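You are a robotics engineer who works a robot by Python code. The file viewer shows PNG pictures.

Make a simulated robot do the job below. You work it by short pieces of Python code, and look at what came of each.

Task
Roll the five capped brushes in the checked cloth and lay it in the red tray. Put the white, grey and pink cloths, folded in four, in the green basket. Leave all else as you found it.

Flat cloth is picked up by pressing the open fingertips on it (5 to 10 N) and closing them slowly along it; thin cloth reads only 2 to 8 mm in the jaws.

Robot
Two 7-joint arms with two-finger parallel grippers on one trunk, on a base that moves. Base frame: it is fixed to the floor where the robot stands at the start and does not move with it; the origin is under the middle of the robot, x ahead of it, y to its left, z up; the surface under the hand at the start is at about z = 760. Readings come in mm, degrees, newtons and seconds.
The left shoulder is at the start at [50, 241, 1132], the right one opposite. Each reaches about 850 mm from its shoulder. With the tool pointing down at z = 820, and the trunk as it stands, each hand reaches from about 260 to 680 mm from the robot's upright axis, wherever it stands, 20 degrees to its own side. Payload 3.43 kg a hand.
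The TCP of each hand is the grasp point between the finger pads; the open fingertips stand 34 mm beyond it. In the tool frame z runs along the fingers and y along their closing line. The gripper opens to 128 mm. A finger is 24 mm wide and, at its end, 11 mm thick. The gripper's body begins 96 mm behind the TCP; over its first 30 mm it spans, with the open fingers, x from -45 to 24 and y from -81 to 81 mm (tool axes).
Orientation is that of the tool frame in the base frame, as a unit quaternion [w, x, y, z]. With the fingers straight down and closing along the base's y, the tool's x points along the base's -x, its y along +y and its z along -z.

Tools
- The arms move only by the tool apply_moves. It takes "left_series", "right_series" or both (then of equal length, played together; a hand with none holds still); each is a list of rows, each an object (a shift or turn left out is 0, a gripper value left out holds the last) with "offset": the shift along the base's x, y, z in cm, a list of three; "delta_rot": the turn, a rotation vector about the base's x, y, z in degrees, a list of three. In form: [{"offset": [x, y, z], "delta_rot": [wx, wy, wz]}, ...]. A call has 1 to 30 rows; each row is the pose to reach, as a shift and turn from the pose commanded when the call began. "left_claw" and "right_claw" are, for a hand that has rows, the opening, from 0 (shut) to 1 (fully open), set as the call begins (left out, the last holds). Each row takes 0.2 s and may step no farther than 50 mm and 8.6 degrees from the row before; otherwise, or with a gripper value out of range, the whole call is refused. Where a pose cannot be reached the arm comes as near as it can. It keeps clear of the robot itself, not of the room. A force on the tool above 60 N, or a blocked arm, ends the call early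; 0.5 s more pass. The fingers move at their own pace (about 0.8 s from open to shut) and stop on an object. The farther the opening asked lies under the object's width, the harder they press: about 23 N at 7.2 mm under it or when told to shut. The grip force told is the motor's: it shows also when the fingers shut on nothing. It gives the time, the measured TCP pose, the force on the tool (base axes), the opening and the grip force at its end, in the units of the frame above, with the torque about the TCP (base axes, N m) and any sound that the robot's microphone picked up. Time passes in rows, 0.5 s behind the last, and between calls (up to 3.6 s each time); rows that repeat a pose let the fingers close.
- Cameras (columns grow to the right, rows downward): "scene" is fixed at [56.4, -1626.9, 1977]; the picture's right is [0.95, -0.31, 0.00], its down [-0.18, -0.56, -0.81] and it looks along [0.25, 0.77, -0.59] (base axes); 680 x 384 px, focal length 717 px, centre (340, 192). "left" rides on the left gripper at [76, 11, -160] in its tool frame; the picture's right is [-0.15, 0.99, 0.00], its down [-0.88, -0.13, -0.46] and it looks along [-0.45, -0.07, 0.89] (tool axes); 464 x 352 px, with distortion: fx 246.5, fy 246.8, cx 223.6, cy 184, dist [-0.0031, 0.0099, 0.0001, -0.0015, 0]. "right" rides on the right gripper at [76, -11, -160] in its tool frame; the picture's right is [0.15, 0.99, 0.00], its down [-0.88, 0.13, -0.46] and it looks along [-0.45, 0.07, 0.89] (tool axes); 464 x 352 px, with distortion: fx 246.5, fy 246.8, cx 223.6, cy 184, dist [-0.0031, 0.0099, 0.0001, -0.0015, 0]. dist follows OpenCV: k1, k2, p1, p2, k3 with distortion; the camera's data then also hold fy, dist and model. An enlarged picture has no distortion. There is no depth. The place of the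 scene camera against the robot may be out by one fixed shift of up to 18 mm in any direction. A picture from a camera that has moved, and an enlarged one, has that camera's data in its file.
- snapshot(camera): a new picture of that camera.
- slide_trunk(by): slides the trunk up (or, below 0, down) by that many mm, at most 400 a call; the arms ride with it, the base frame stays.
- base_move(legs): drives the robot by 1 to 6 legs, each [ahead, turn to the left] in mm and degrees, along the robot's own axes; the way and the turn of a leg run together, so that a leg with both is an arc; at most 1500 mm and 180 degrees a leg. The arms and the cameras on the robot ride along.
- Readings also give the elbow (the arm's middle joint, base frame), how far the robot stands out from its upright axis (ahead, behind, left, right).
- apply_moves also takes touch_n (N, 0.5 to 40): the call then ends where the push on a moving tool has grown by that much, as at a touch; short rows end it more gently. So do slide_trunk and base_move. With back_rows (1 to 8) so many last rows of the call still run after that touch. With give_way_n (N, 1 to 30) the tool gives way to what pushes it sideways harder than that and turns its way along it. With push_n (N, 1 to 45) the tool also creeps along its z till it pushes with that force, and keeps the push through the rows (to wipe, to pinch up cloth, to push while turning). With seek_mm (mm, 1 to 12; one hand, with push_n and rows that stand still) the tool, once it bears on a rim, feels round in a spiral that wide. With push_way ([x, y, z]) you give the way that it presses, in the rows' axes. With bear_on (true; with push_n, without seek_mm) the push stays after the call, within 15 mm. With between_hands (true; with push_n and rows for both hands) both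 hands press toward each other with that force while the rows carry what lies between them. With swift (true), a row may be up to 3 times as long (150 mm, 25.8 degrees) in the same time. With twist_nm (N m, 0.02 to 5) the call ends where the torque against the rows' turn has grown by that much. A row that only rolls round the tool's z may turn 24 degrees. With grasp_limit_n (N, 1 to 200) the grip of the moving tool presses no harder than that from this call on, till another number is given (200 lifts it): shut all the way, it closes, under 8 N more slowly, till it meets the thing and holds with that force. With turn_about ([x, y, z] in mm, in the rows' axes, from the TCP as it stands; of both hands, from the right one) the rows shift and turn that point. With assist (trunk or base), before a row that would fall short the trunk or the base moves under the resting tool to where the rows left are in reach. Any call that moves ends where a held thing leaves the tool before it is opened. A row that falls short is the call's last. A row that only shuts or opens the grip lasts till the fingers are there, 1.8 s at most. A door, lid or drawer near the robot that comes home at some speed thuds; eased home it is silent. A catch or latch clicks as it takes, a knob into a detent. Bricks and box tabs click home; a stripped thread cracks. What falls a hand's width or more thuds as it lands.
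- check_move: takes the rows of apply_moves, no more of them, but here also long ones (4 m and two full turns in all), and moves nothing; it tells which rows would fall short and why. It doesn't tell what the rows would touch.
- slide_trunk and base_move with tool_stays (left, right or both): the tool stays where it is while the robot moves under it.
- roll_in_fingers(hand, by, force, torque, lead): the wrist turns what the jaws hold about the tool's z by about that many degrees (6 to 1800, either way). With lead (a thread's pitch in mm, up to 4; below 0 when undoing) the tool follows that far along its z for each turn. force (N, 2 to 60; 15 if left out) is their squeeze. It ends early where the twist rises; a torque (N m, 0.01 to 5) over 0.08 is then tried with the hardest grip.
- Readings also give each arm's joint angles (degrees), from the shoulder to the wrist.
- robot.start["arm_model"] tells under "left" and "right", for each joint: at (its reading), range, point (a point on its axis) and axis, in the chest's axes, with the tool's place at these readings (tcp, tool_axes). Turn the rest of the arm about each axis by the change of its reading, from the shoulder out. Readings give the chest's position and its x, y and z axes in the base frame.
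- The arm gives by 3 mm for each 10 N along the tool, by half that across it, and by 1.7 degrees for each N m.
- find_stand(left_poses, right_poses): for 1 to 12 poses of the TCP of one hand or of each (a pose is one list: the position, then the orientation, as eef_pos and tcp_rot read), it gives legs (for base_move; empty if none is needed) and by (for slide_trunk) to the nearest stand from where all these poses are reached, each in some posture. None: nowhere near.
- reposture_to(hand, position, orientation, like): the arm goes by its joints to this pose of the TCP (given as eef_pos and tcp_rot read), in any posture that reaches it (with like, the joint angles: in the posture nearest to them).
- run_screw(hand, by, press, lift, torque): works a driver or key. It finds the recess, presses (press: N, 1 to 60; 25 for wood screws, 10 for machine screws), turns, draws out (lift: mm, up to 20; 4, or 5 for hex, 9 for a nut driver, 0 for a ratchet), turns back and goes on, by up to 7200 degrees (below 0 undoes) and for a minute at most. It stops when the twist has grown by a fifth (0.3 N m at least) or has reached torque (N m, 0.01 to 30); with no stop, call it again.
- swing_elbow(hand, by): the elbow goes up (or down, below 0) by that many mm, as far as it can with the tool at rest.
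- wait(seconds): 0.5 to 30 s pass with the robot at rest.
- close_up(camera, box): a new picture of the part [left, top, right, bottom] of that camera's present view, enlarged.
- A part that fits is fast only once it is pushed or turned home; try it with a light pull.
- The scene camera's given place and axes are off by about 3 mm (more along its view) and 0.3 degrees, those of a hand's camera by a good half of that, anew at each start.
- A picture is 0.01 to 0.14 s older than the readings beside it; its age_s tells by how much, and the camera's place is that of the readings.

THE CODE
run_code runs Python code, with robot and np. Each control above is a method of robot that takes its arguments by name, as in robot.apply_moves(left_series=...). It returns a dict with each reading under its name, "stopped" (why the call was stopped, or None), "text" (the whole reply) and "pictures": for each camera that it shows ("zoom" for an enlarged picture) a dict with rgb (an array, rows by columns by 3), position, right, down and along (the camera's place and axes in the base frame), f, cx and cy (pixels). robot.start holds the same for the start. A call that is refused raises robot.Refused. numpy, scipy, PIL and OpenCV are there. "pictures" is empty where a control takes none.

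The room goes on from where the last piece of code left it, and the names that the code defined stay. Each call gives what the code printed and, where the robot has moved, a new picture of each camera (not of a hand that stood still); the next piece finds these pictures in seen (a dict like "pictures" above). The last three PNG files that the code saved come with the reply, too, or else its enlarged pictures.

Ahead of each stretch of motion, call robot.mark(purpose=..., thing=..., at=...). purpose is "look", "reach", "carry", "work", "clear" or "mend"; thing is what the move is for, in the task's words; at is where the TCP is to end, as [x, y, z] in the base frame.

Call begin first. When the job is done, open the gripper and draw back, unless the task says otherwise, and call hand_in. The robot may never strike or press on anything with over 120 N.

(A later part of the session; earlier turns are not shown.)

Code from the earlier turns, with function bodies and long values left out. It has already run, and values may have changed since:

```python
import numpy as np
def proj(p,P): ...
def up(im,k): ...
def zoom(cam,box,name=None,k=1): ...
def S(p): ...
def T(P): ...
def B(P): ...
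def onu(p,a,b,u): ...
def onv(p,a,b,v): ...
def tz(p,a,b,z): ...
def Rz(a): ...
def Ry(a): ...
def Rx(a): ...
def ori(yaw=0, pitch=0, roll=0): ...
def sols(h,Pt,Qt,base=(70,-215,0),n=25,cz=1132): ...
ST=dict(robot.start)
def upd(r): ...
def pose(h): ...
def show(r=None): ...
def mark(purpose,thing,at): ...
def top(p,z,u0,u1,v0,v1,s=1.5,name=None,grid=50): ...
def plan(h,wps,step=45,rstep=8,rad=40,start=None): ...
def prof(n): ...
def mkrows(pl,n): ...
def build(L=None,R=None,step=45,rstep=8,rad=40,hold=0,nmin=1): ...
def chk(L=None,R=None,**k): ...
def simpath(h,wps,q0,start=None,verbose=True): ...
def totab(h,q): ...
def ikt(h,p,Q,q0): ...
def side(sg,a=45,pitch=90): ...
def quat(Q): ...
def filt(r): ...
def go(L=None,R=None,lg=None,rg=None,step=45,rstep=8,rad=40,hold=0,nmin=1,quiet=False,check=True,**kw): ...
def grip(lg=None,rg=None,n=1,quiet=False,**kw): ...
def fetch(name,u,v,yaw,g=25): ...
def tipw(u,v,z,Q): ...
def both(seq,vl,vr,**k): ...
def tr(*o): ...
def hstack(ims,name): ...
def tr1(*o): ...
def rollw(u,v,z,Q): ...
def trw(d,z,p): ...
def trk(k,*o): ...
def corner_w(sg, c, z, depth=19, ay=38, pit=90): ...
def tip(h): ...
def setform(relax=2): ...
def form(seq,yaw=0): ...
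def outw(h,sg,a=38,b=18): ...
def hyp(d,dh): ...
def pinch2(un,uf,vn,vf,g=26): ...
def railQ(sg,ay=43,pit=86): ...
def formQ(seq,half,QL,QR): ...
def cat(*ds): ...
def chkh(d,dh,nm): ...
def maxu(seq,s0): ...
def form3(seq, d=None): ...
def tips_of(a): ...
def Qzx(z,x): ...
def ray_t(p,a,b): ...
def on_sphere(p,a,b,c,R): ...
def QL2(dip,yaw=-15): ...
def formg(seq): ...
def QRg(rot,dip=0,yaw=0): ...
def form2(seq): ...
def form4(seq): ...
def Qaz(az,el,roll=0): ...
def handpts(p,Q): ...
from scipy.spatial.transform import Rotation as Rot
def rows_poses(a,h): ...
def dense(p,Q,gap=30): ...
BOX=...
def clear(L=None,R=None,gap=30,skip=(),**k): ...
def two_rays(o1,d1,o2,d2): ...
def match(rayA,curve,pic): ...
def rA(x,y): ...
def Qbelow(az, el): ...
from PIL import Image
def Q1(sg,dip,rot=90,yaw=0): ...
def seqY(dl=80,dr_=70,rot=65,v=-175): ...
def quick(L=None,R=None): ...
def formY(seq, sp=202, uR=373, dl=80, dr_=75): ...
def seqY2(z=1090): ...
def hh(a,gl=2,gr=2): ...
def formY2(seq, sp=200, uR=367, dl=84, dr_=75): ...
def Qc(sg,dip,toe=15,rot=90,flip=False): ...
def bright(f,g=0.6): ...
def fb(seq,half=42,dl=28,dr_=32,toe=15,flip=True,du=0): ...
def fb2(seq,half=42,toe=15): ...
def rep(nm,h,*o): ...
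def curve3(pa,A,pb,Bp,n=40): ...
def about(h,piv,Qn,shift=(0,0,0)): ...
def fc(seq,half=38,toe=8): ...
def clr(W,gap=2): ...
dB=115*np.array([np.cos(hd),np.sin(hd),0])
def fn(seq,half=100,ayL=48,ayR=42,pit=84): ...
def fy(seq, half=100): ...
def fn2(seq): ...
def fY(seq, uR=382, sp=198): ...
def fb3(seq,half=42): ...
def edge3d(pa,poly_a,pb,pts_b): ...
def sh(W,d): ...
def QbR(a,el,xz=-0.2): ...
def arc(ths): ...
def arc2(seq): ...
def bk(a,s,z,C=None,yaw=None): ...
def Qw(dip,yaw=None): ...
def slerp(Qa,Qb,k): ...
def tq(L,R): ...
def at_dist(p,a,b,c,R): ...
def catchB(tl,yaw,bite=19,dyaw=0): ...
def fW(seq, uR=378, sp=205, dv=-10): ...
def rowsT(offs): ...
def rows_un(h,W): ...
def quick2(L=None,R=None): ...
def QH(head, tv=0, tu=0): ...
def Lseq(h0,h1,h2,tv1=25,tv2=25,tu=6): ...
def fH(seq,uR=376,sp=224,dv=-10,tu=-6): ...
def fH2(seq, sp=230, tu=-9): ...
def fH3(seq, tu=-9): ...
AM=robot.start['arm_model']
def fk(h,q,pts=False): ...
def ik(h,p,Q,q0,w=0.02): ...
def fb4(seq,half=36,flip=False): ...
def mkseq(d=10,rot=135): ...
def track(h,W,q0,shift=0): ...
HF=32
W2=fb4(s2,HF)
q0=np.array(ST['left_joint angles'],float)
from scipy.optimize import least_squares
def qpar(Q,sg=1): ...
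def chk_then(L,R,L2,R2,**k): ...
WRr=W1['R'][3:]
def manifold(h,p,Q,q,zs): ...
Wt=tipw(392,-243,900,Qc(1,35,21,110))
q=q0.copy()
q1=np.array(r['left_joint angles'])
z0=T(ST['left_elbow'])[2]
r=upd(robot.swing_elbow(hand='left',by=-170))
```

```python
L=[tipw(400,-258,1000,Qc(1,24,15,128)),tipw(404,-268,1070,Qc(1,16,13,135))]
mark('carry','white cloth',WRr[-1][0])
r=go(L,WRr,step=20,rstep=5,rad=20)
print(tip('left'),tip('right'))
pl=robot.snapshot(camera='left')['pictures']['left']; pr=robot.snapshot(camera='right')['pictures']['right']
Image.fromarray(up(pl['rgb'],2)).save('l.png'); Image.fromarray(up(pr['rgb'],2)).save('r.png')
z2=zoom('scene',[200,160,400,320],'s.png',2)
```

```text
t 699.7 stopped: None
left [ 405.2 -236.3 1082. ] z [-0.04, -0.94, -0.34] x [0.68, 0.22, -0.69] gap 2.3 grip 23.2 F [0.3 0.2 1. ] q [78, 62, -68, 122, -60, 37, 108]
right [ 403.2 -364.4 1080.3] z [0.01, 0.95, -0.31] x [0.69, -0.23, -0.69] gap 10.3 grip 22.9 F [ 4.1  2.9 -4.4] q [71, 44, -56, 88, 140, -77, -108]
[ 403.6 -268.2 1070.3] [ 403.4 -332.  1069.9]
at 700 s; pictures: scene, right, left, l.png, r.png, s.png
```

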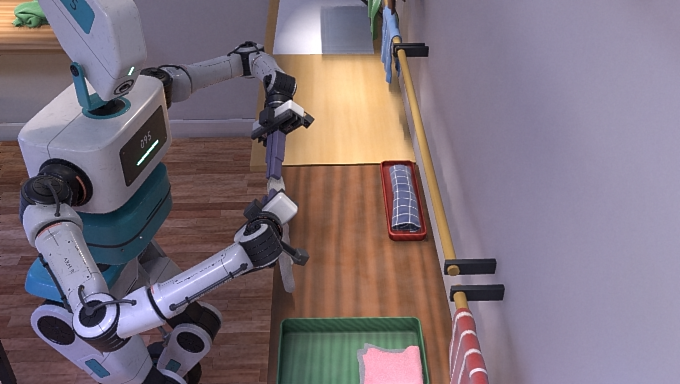

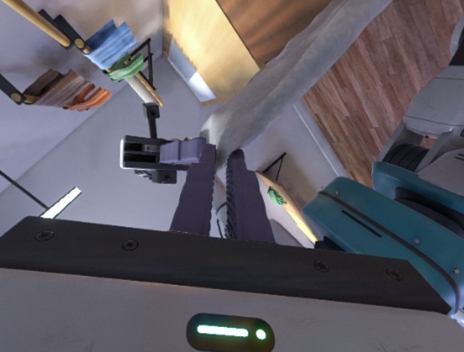

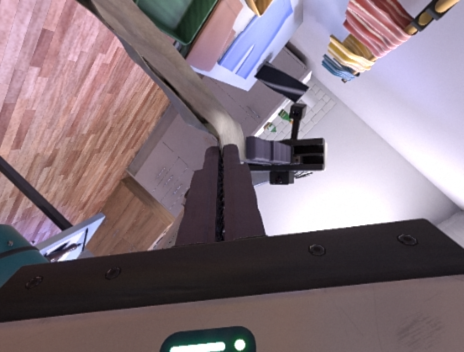

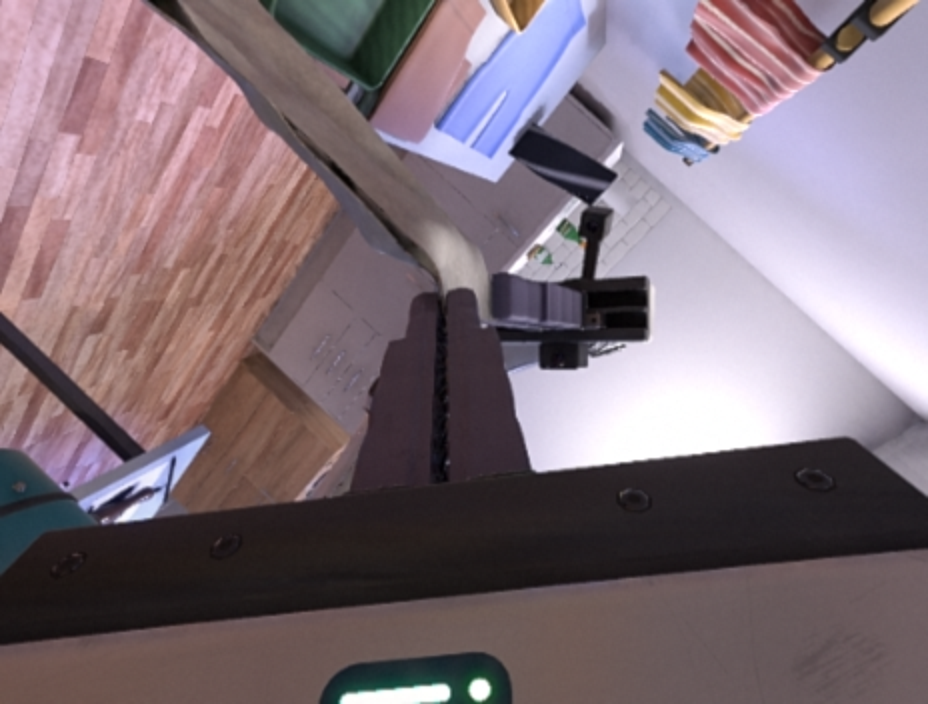

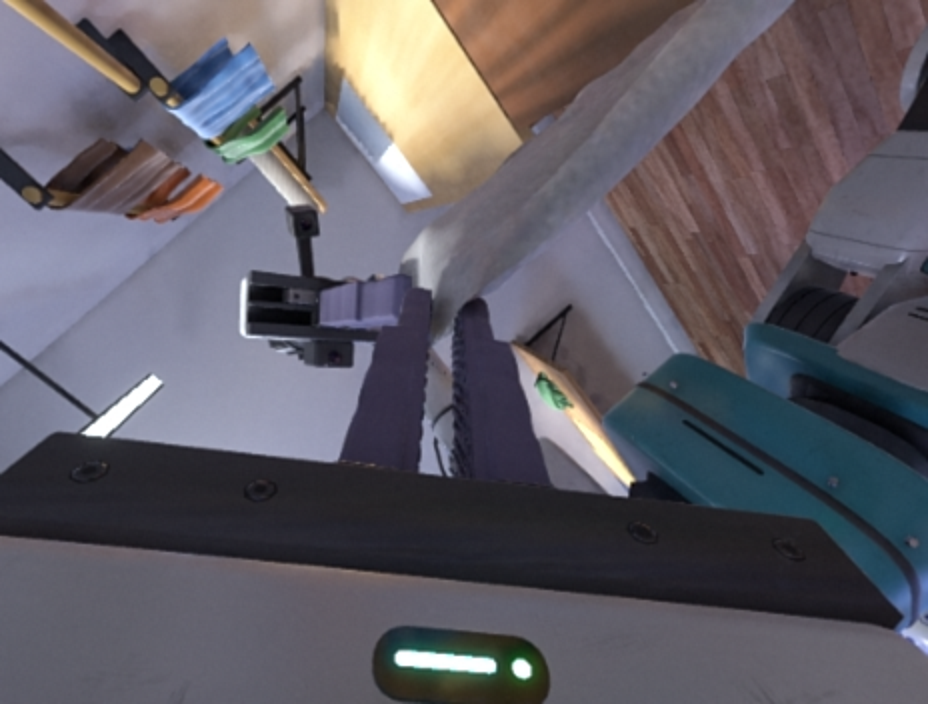

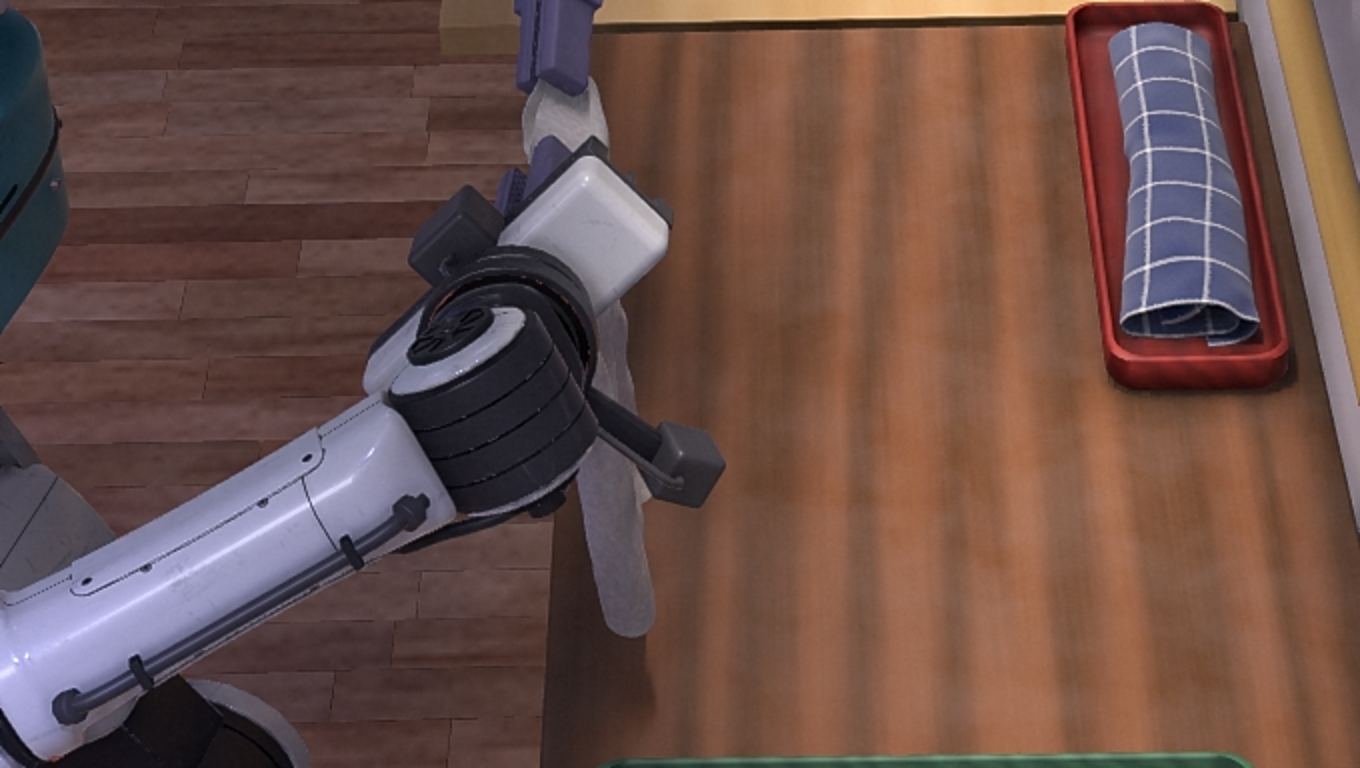

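```python
Z=S(z2)
for px in [(630,637),(655,615),(603,615),(645,497),(585,470)]:
    print(px,[np.round(onv(Z,px[0]/2,px[1]/2,v)).tolist() for v in (-240,-300,-345,-360)])
print(np.round(proj(Z,B(tip('left')))*2),np.round(proj(Z,B(tip('right')))*2))
z3=zoom('scene',[265,225,320,305],'s.png',1); bright('s.png',0.8)
for o in edge3d(pr,[(500,290),(560,235),(620,180),(700,95),(790,5)],Z,[(545,260),(570,400),(580,480),(595,570),(605,620)]): print(o)
for o in edge3d(pr,[(500,290),(560,235),(620,180),(700,95),(790,5)],pl,[(430,230),(380,130),(320,70),(260,5)]): print(o)
```

```text
(630, 637) [[422.0, -240.0, 697.0], [426.0, -300.0, 755.0], [428.0, -345.0, 798.0], [429.0, -360.0, 813.0]]
(655, 615) [[436.0, -240.0, 712.0], [439.0, -300.0, 770.0], [441.0, -345.0, 813.0], [442.0, -360.0, 827.0]]
(603, 615) [[408.0, -240.0, 713.0], [413.0, -300.0, 770.0], [416.0, -345.0, 814.0], [417.0, -360.0, 828.0]]
(645, 497) [[434.0, -240.0, 795.0], [437.0, -300.0, 849.0], [439.0, -345.0, 889.0], [440.0, -360.0, 903.0]]
(585, 470) [[404.0, -240.0, 815.0], [408.0, -300.0, 867.0], [412.0, -345.0, 907.0], [413.0, -360.0, 920.0]]
[555.  91.] [549. 174.]
([399.1, -333.1, 1022.6], np.float64(0.0))
([406.8, -342.6, 947.9], np.float64(0.1))
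([408.4, -334.3, 891.2], np.float64(0.1))
([404.1, -300.7, 822.4], np.float64(32.8))
([406.2, -307.9, 812.2], np.float64(57.3))
([406.6, -355.5, 1017.6], np.float64(0.1))
([423.9, -390.0, 943.4], np.float64(0.0))
([423.5, -362.5, 907.4], np.float64(13.6))
([423.8, -336.1, 878.8], np.float64(28.6))
at 701 s; pictures: s.png
```

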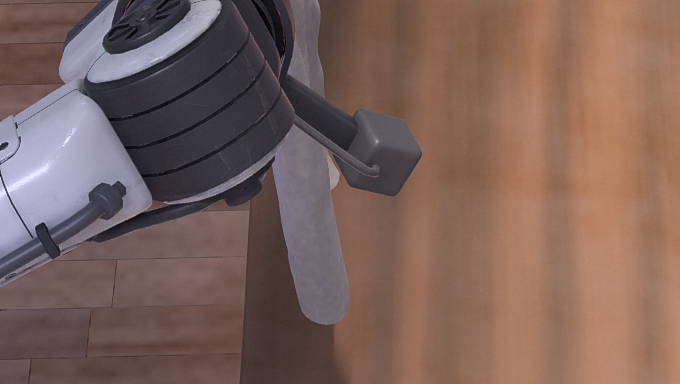

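```python
mark('carry','white cloth',pose('right')[0]+dB/1*0+np.array([115,0,0]))
r=upd(robot.base_move(legs=[[115,0]])); show(r); filt(r); print(r['robot x, y, heading'],tip('left'),tip('right'),dB)
s2=[(500,-335,1105,135,16,12,13),(460,-430,1112,135,16,10,13),(424,-520,1105,135,16,10,13),(424,-530,1080,135,16,10,13)]
s3=[(424,-530,1050,135,16,10,13),(418,-530,1022,135,16,10,13),(475,-530,975,127,18,14,13),(530,-530,925,112,24,22,14),(570,-530,885,102,30,30,14),(520,-530,868,97,38,40,12),(485,-530,845,95,47,48,9),(460,-530,815,91,54,54,8),(446,-530,783,88,57,57,8)]
W2=fb4(s2,HF); W3=fb4(s3,HF)
print(chk_then(W2['L'],W2['R'],W3['L'],W3['R'],step=20,rstep=5,rad=30))
```

```text
t 702.9 stopped: None
left [ 518.7 -267.5 1081.8] z [-0.04, -0.94, -0.34] x [0.68, 0.22, -0.69] gap 2.3 grip 22.8 F [ 0.5 -0.9  0.9] q [78, 62, -68, 122, -60, 37, 108]
right [ 516.8 -395.9 1080. ] z [0.01, 0.95, -0.31] x [0.69, -0.23, -0.69] gap 10.3 grip 23.2 F [ 1.4  3.  -1.7] q [71, 44, -56, 88, 140, -77, -108]
[36.6, -221.3, -31.1] [ 517.2 -299.4 1070.1] [ 517.  -363.6 1069.6] [110.7 -31.1   0. ]
(14, 'every row is in reach')
at 703 s; pictures: scene, right, left
```

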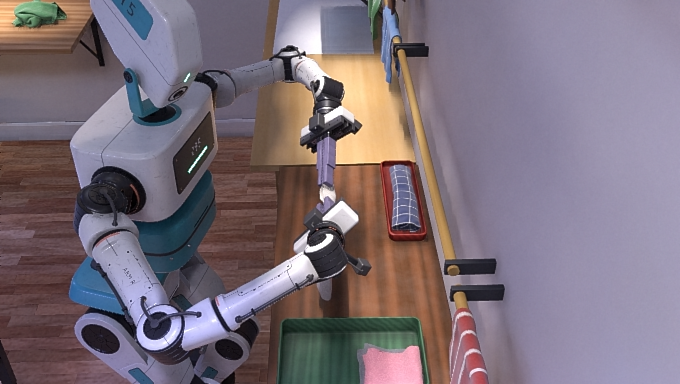

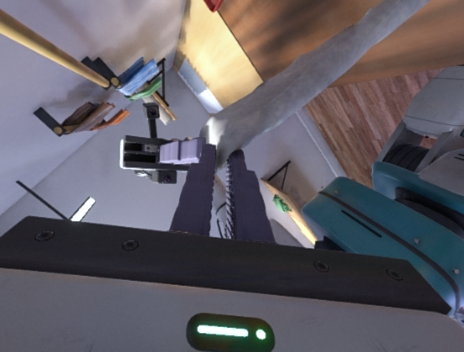

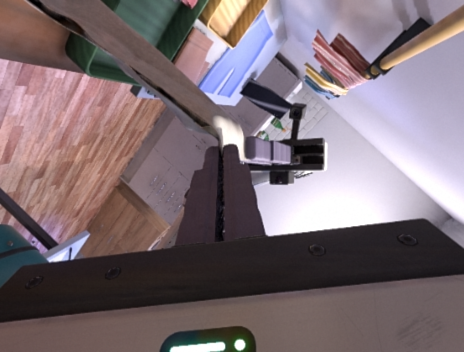

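```python
print(BOX)
clear(W2['L']+W3['L'],W2['R']+W3['R'],10,skip=('pink',),step=45,rstep=8,rad=15)
a=build(W2['L']+W3['L'],W2['R']+W3['R'],step=45,rad=15); print(len(a['left_series']),np.round(hh(a,14,14)))
```

```text
{'table': ([384, -660, 722], [802, 225, 760]), 'bkL': ([412, -442, 760], [724, -434, 806]), 'bkR': ([412, -634, 760], [724, -626, 806]), 'bkN': ([412, -634, 760], [420, -434, 806]), 'bkF': ([716, -634, 760], [724, -434, 806]), 'wall': ([802, -2000, 0], [900, 2000, 3000]), 'rail': ([715, -640, 1132], [740, 900, 1156]), 'pink': ([703, -600, 1003], [745, -370, 1156]), 'stripe': ([700, -1000, 990], [745, -660, 1160]), 'tray': ([686, -133, 760], [790, 220, 800])}
left {'bkL': (19, 18), 'bkN': (9, 18), 'table': (14, 18)}
right {'bkR': (26, 18), 'bkN': (9, 18), 'table': (14, 18)}
18 [50 51 51 52 52 52 51 51 50 48 46 43 41 39 36 33 31 31]
at 703 s; pictures: none, as the robot has not moved
```

```python
mark('carry','white cloth',W2['R'][-1][0])
r=go(W2['L'],W2['R'],step=18,rstep=5,rad=30)
print(tip('left'),tip('right'))
pl=robot.snapshot(camera='left')['pictures']['left']; pr=robot.snapshot(camera='right')['pictures']['right']
Image.fromarray(up(pl['rgb'],2)).save('l.png'); Image.fromarray(up(pr['rgb'],2)).save('r.png')
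z2=zoom('scene',[230,240,440,384],'s.png',2)
```

```text
t 707.6 stopped: None
left [ 424.5 -466.  1091.8] z [-0.04, -0.94, -0.35] x [0.69, 0.22, -0.69] gap 2.3 grip 22.7 F [ 0.9 -0.7  1.6] q [86, 22, -75, 118, -116, 38, 166]
right [ 421.9 -594.7 1090.1] z [0.03, 0.96, -0.28] x [0.69, -0.23, -0.69] gap 10.3 grip 22.9 F [ 2.5  3.3 -2.8] q [65, 66, -48, 77, 152, -102, -120]
[ 423.  -497.9 1080. ] [ 422.9 -562.1 1080.5]
at 708 s; pictures: scene, right, left, l.png, r.png, s.png
```

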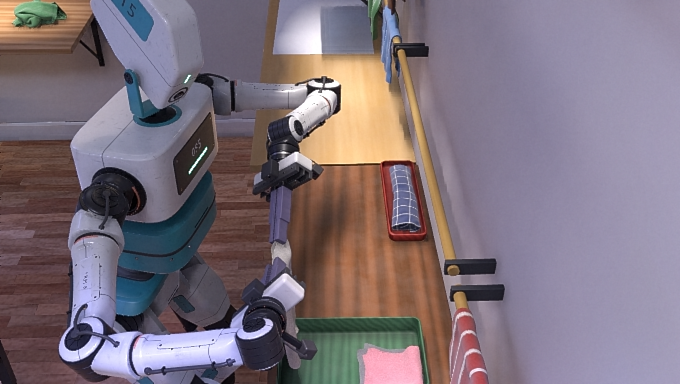

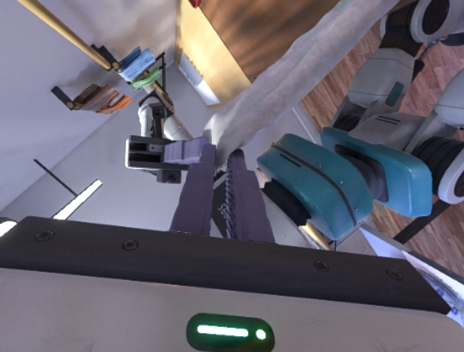

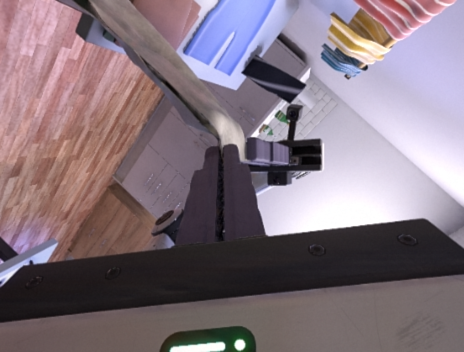

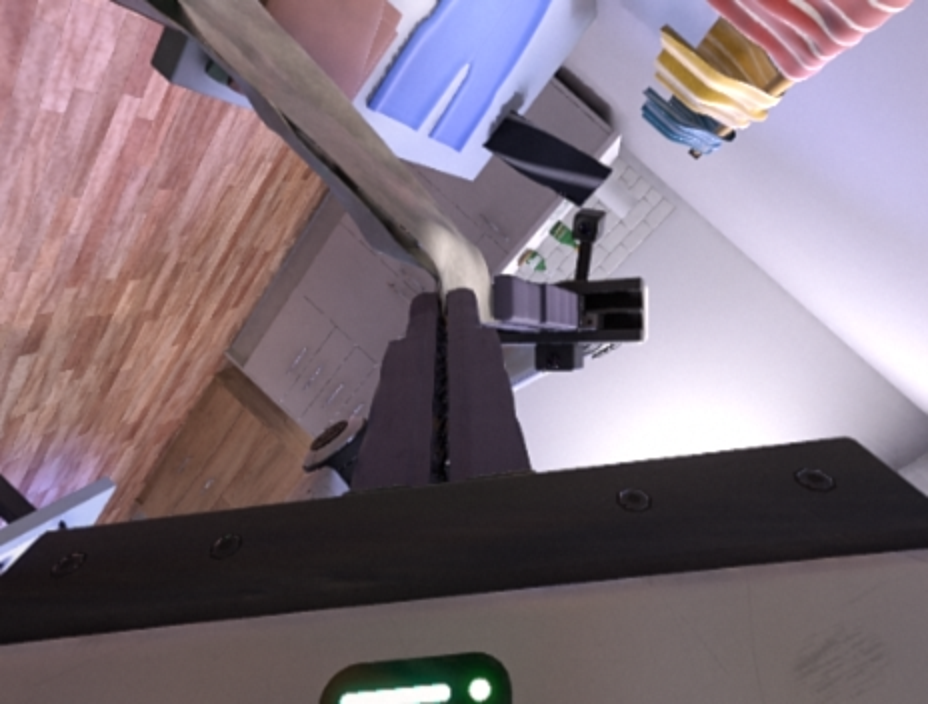

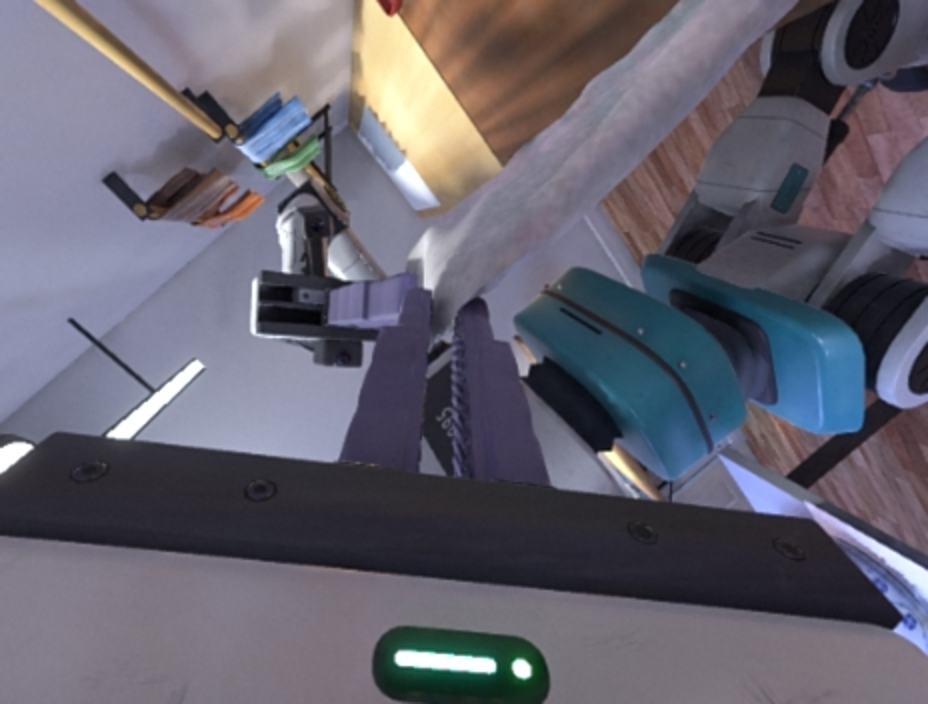

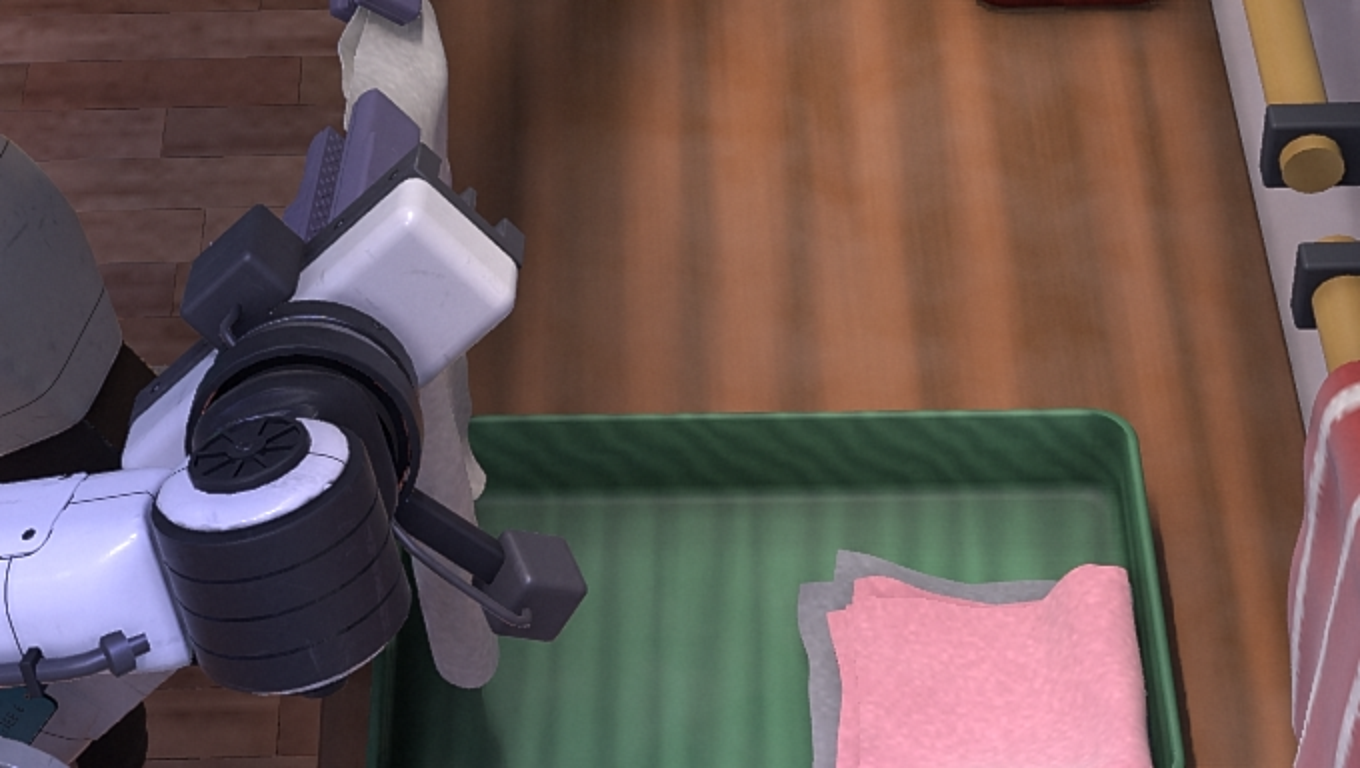

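```python
Z=S(z2)
for px in [(470,688),(498,665),(437,665),(478,498),(420,590)]:
    print(px,[np.round(onv(Z,px[0]/2,px[1]/2,v)).tolist() for v in (-470,-480,-575,-590)])
for px in [(380,700),(372,740),(800,600),(812,740)]: print(np.round(tz(Z,px[0]/2,px[1]/2,806)),np.round(tz(Z,px[0]/2,px[1]/2,765)))
```

```text
(470, 688) [[440.0, -470.0, 677.0], [441.0, -480.0, 689.0], [446.0, -575.0, 802.0], [447.0, -590.0, 820.0]]
(498, 665) [[452.0, -470.0, 692.0], [453.0, -480.0, 704.0], [457.0, -575.0, 815.0], [458.0, -590.0, 833.0]]
(437, 665) [[426.0, -470.0, 693.0], [427.0, -480.0, 705.0], [434.0, -575.0, 816.0], [435.0, -590.0, 834.0]]
(478, 498) [[448.0, -470.0, 796.0], [448.0, -480.0, 806.0], [453.0, -575.0, 909.0], [454.0, -590.0, 925.0]]
(420, 590) [[421.0, -470.0, 741.0], [422.0, -480.0, 752.0], [429.0, -575.0, 859.0], [430.0, -590.0, 876.0]]
[ 412. -583.  806.] [ 408. -548.  765.]
[ 409. -602.  806.] [ 406. -568.  765.]
[ 577. -538.  806.] [ 579. -502.  765.]
[ 577. -608.  806.] [ 580. -574.  765.]
at 708 s; pictures: none, as the robot has not moved
```

```python
s3=[(424,-530,1050,135,16,10,13),(419,-530,1021,135,16,10,13),(448,-530,995,132,17,12,13),(480,-530,969,126,19,15,13),(528,-530,925,113,24,22,14),(562,-530,893,104,29,29,14)]
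s4=[(520,-530,868,97,38,40,12),(485,-530,845,95,47,48,9),(460,-530,815,91,54,54,8),(446,-530,783,88,57,57,8)]
W3=fb4(s3,HF); W4=fb4(s4,HF)
n,t=chk_then(W3['L'],W3['R'],W4['L'],W4['R'],step=15,rstep=5,rad=8); print(n,t)
if 'every row' in t:
    mark('work','white cloth',W3['R'][-1][0])
    r=go(W3['L'],W3['R'],step=15,rstep=5,rad=8)
    print(tip('left'),tip('right'))
    pl=robot.snapshot(camera='left')['pictures']['left']; pr=robot.snapshot(camera='right')['pictures']['right']
    Image.fromarray(up(pl['rgb'],2)).save('l.png'); Image.fromarray(up(pr['rgb'],2)).save('r.png')
    z2=zoom('scene',[250,270,430,384],'s.png',2)
```

```text
18 every row is in reach
t 712.1 stopped: None
left [ 558.9 -469.4  910.3] z [0.09, -0.85, -0.52] x [0.94, 0.25, -0.24] gap 2.3 grip 22.8 F [-0.8 -1.3  0.5] q [70, 21, -82, 94, -113, 34, 112]
right [ 559.6 -590.2  910.5] z [0.09, 0.85, -0.52] x [0.94, -0.24, -0.24] gap 10.3 grip 23.1 F [ 0.1  3.4 -1.5] q [66, 40, -53, 45, 121, -100, -168]
[ 562.  -498.2  892.6] [ 562.5 -561.4  892.7]
at 712 s; pictures: scene, right, left, l.png, r.png, s.png
```

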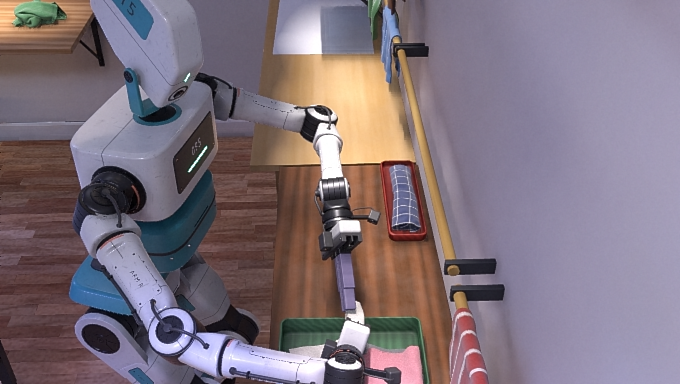

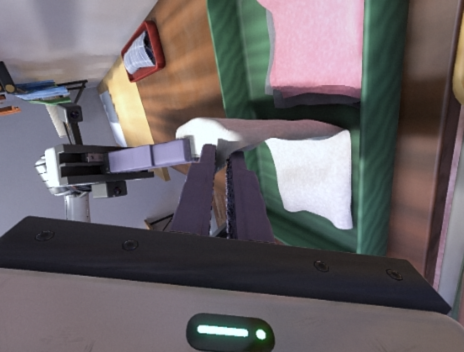

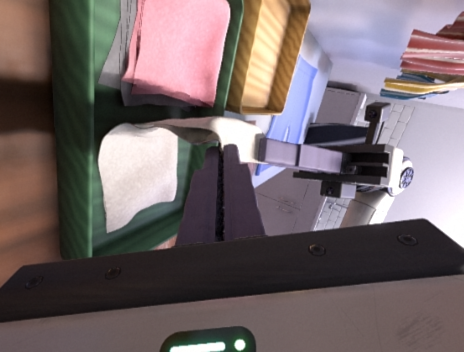

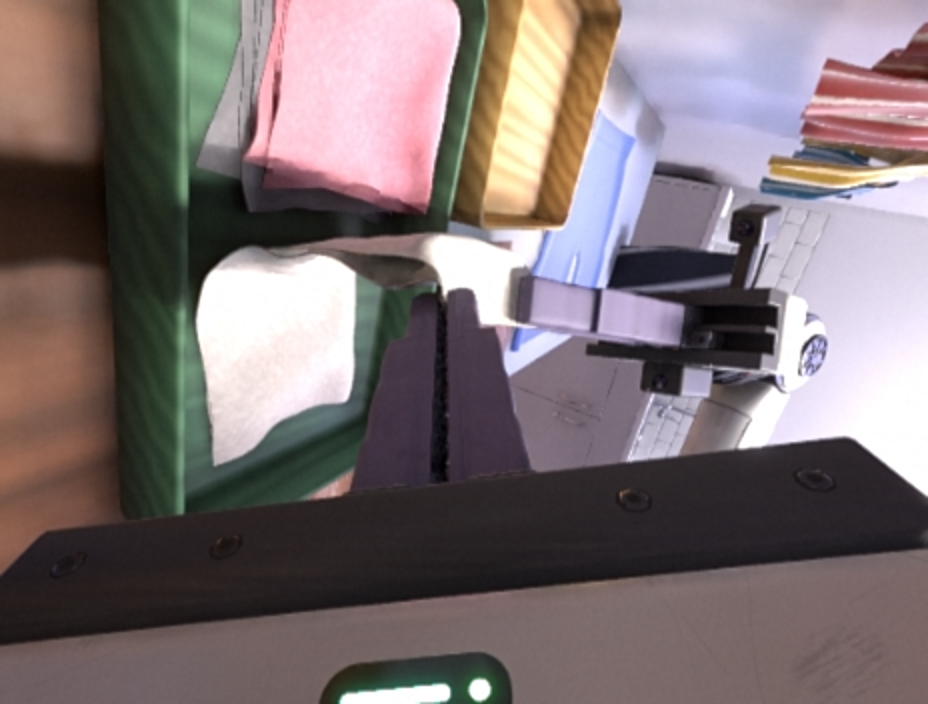

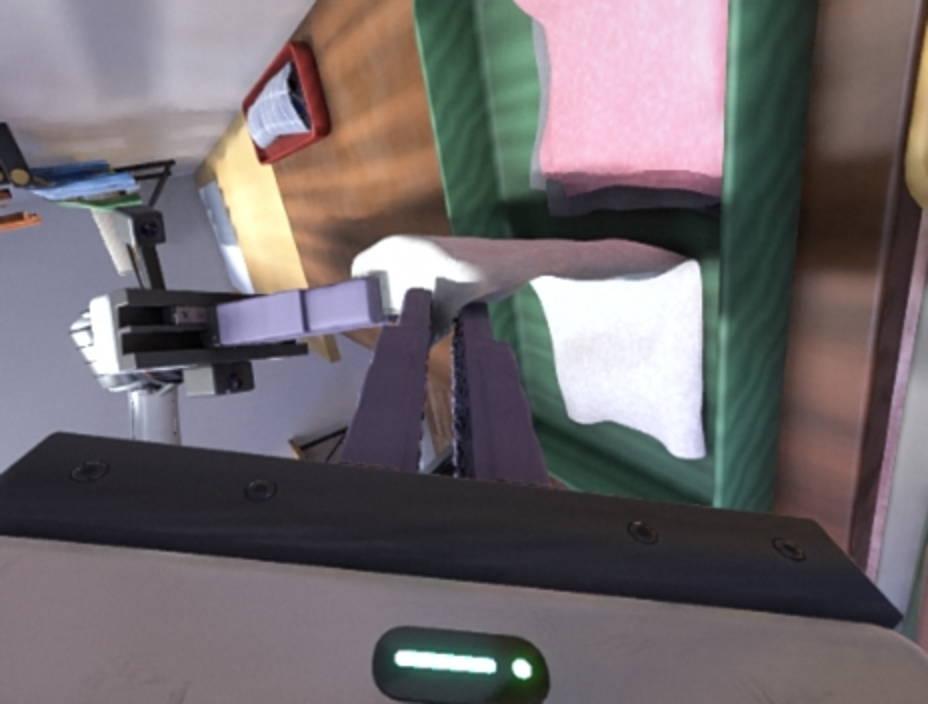

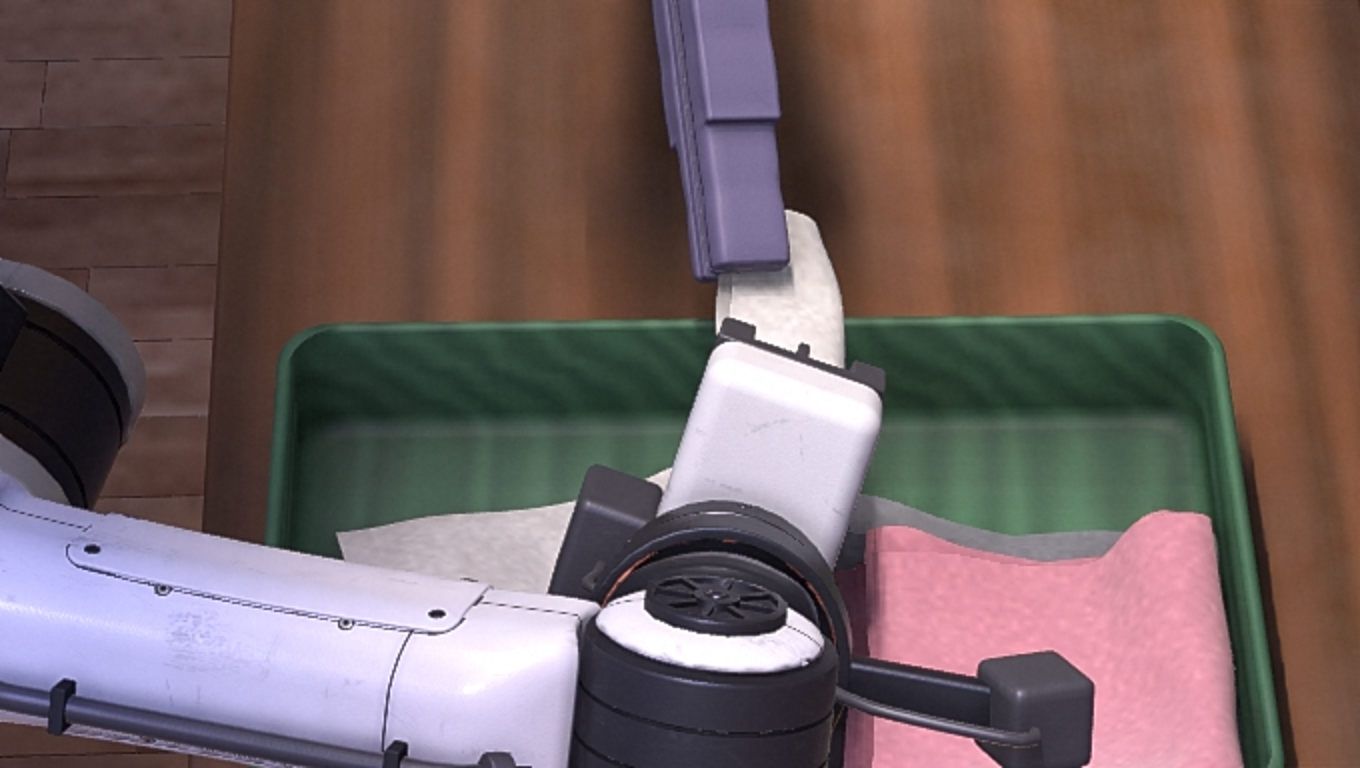

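```python
Z=S(z2)
print('left corner',tr((pl,214,465),(Z,337,532)),tr((pl,214,465),(pr,570,420)))
print('right corner',tr((pl,349,402),(pr,704,457)),tr((pl,349,402),(pr,675,457)))
for px in [(214,465),(250,450),(275,425),(315,405),(349,402),(205,380),(197,315),(215,265),(354,330),(355,280)]: print('L',px,np.round(tz(pl,px[0]/2,px[1]/2,766)))
for px in [(570,420),(610,420),(650,435),(675,457),(704,457),(703,380),(700,265),(552,340),(535,283)]: print('R',px,np.round(tz(pr,px[0]/2,px[1]/2,766)))
for px in [(337,532),(345,560),(450,515),(570,502)]: print('S',px,np.round(tz(Z,px[0]/2,px[1]/2,766)))
zl=zoom('left',[80,105,280,255],'zl.png',2); bright('zl.png',1.5)
zr=zoom('right',[170,100,370,250],'zr.png',2); bright('zr.png',1.5)
```

```text
left corner (array([ 429.6, -485.1,  762. ]), [0.9, 0.9]) (array([ 431.6, -483. ,  766.2]), [2.0, 2.0])
right corner (array([ 445.6, -592.8,  771.3]), [2.9, 2.9]) (array([ 449.4, -583.1,  780.8]), [0.3, 0.3])
L (214, 465) [ 434. -482.  766.]
L (250, 450) [ 433. -508.  766.]
L (275, 425) [ 445. -527.  766.]
L (315, 405) [ 447. -563.  766.]
L (349, 402) [ 437. -602.  766.]
L (205, 380) [ 492. -476.  766.]
L (197, 315) [ 529. -471.  766.]
L (215, 265) [ 554. -480.  766.]
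L (354, 330) [ 499. -597.  766.]
L (355, 280) [ 538. -591.  766.]
R (570, 420) [ 429. -481.  766.]
R (610, 420) [ 444. -522.  766.]
R (650, 435) [ 445. -554.  766.]
R (675, 457) [ 437. -572.  766.]
R (704, 457) [ 445. -591.  766.]
R (703, 380) [ 493. -590.  766.]
R (700, 265) [ 555. -588.  766.]
R (552, 340) [ 492. -471.  766.]
R (535, 283) [ 534. -460.  766.]
S (337, 532) [ 429. -488.  766.]
S (345, 560) [ 432. -500.  766.]
S (450, 515) [ 466. -482.  766.]
S (570, 502) [ 505. -478.  766.]
at 712 s; pictures: zl.png, zr.png
```

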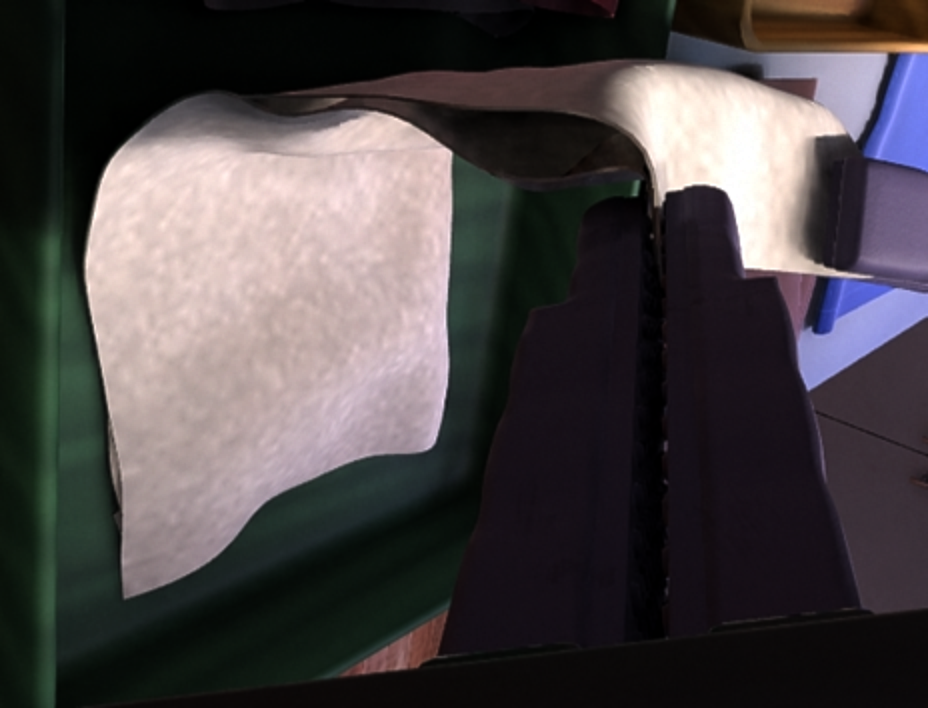

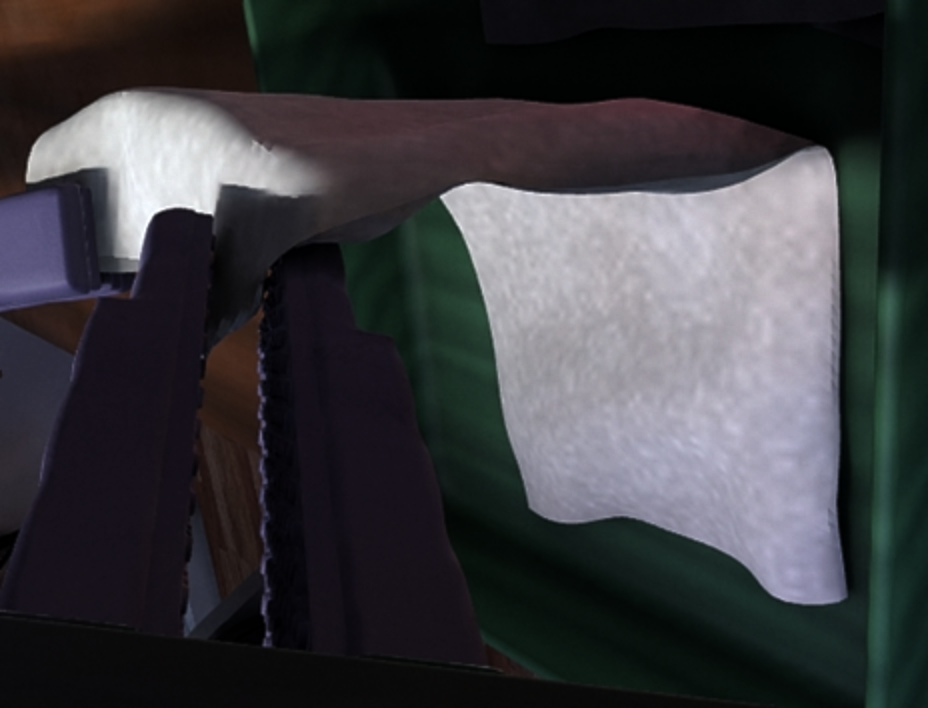

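```python
s4=[(542,-531,877,100,34,35,13),(515,-533,858,97,40,41,11),(486,-535,835,94,47,48,9),(463,-536,808,91,53,53,8),(453,-536,792,89,55,55,8)]
W4=fb4(s4,HF)
for i,d in enumerate((0,1,2,3,3)):
    W4['L'][i]=(W4['L'][i][0]+np.array([-d,0,0]),W4['L'][i][1]); W4['R'][i]=(W4['R'][i][0]+np.array([d,0,0]),W4['R'][i][1])
clear(W4['L'],W4['R'],20,skip=('pink',),step=14,rstep=5,rad=15)
a=build(W4['L'],W4['R'],step=14,rstep=5,rad=15); t=robot.check_move(**a)['text']; print(t,np.round(hh(a,14,20)))
if 'every row' in t:
    mark('work','white cloth',W4['R'][-1][0])
    r=go(W4['L'],W4['R'],step=14,rstep=5,rad=15)
    print(tip('left'),tip('right'))
    zl=zoom('left',[110,30,350,210],'zl.png',2); bright('zl.png',1.2)
    zr=zoom('right',[110,30,350,210],'zr.png',2); bright('zr.png',1.2)
    z2=zoom('scene',[250,290,420,384],'s.png',2)
```

```text
left {'bkL': (20, 12), 'bkN': (12, 12), 'table': (20, 12)}
right {'bkR': (16, 12), 'table': (20, 12), 'bkN': (18, 12)}
every row is in reach [38 37 36 35 34 33 32 32 31 31 30 30]
t 714.9 stopped: None
left [ 447.2 -484.3  820.2] z [0.09, -0.57, -0.82] x [0.99, 0.14, 0.02] gap 2.3 grip 23.3 F [-0.5 -0.2  0.7] q [74, 4, -94, 95, -124, 56, 121]
right [ 452.5 -586.8  819.3] z [0.1, 0.57, -0.81] x [0.99, -0.14, 0.03] gap 10.3 grip 22.5 F [0.  1.5 0.8] q [52, 64, -59, 91, 109, -77, -170]
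[ 450.3 -503.6  792.3] [ 455.8 -567.3  791.6]
at 715 s; pictures: scene, right, left, zl.png, zr.png, s.png
```

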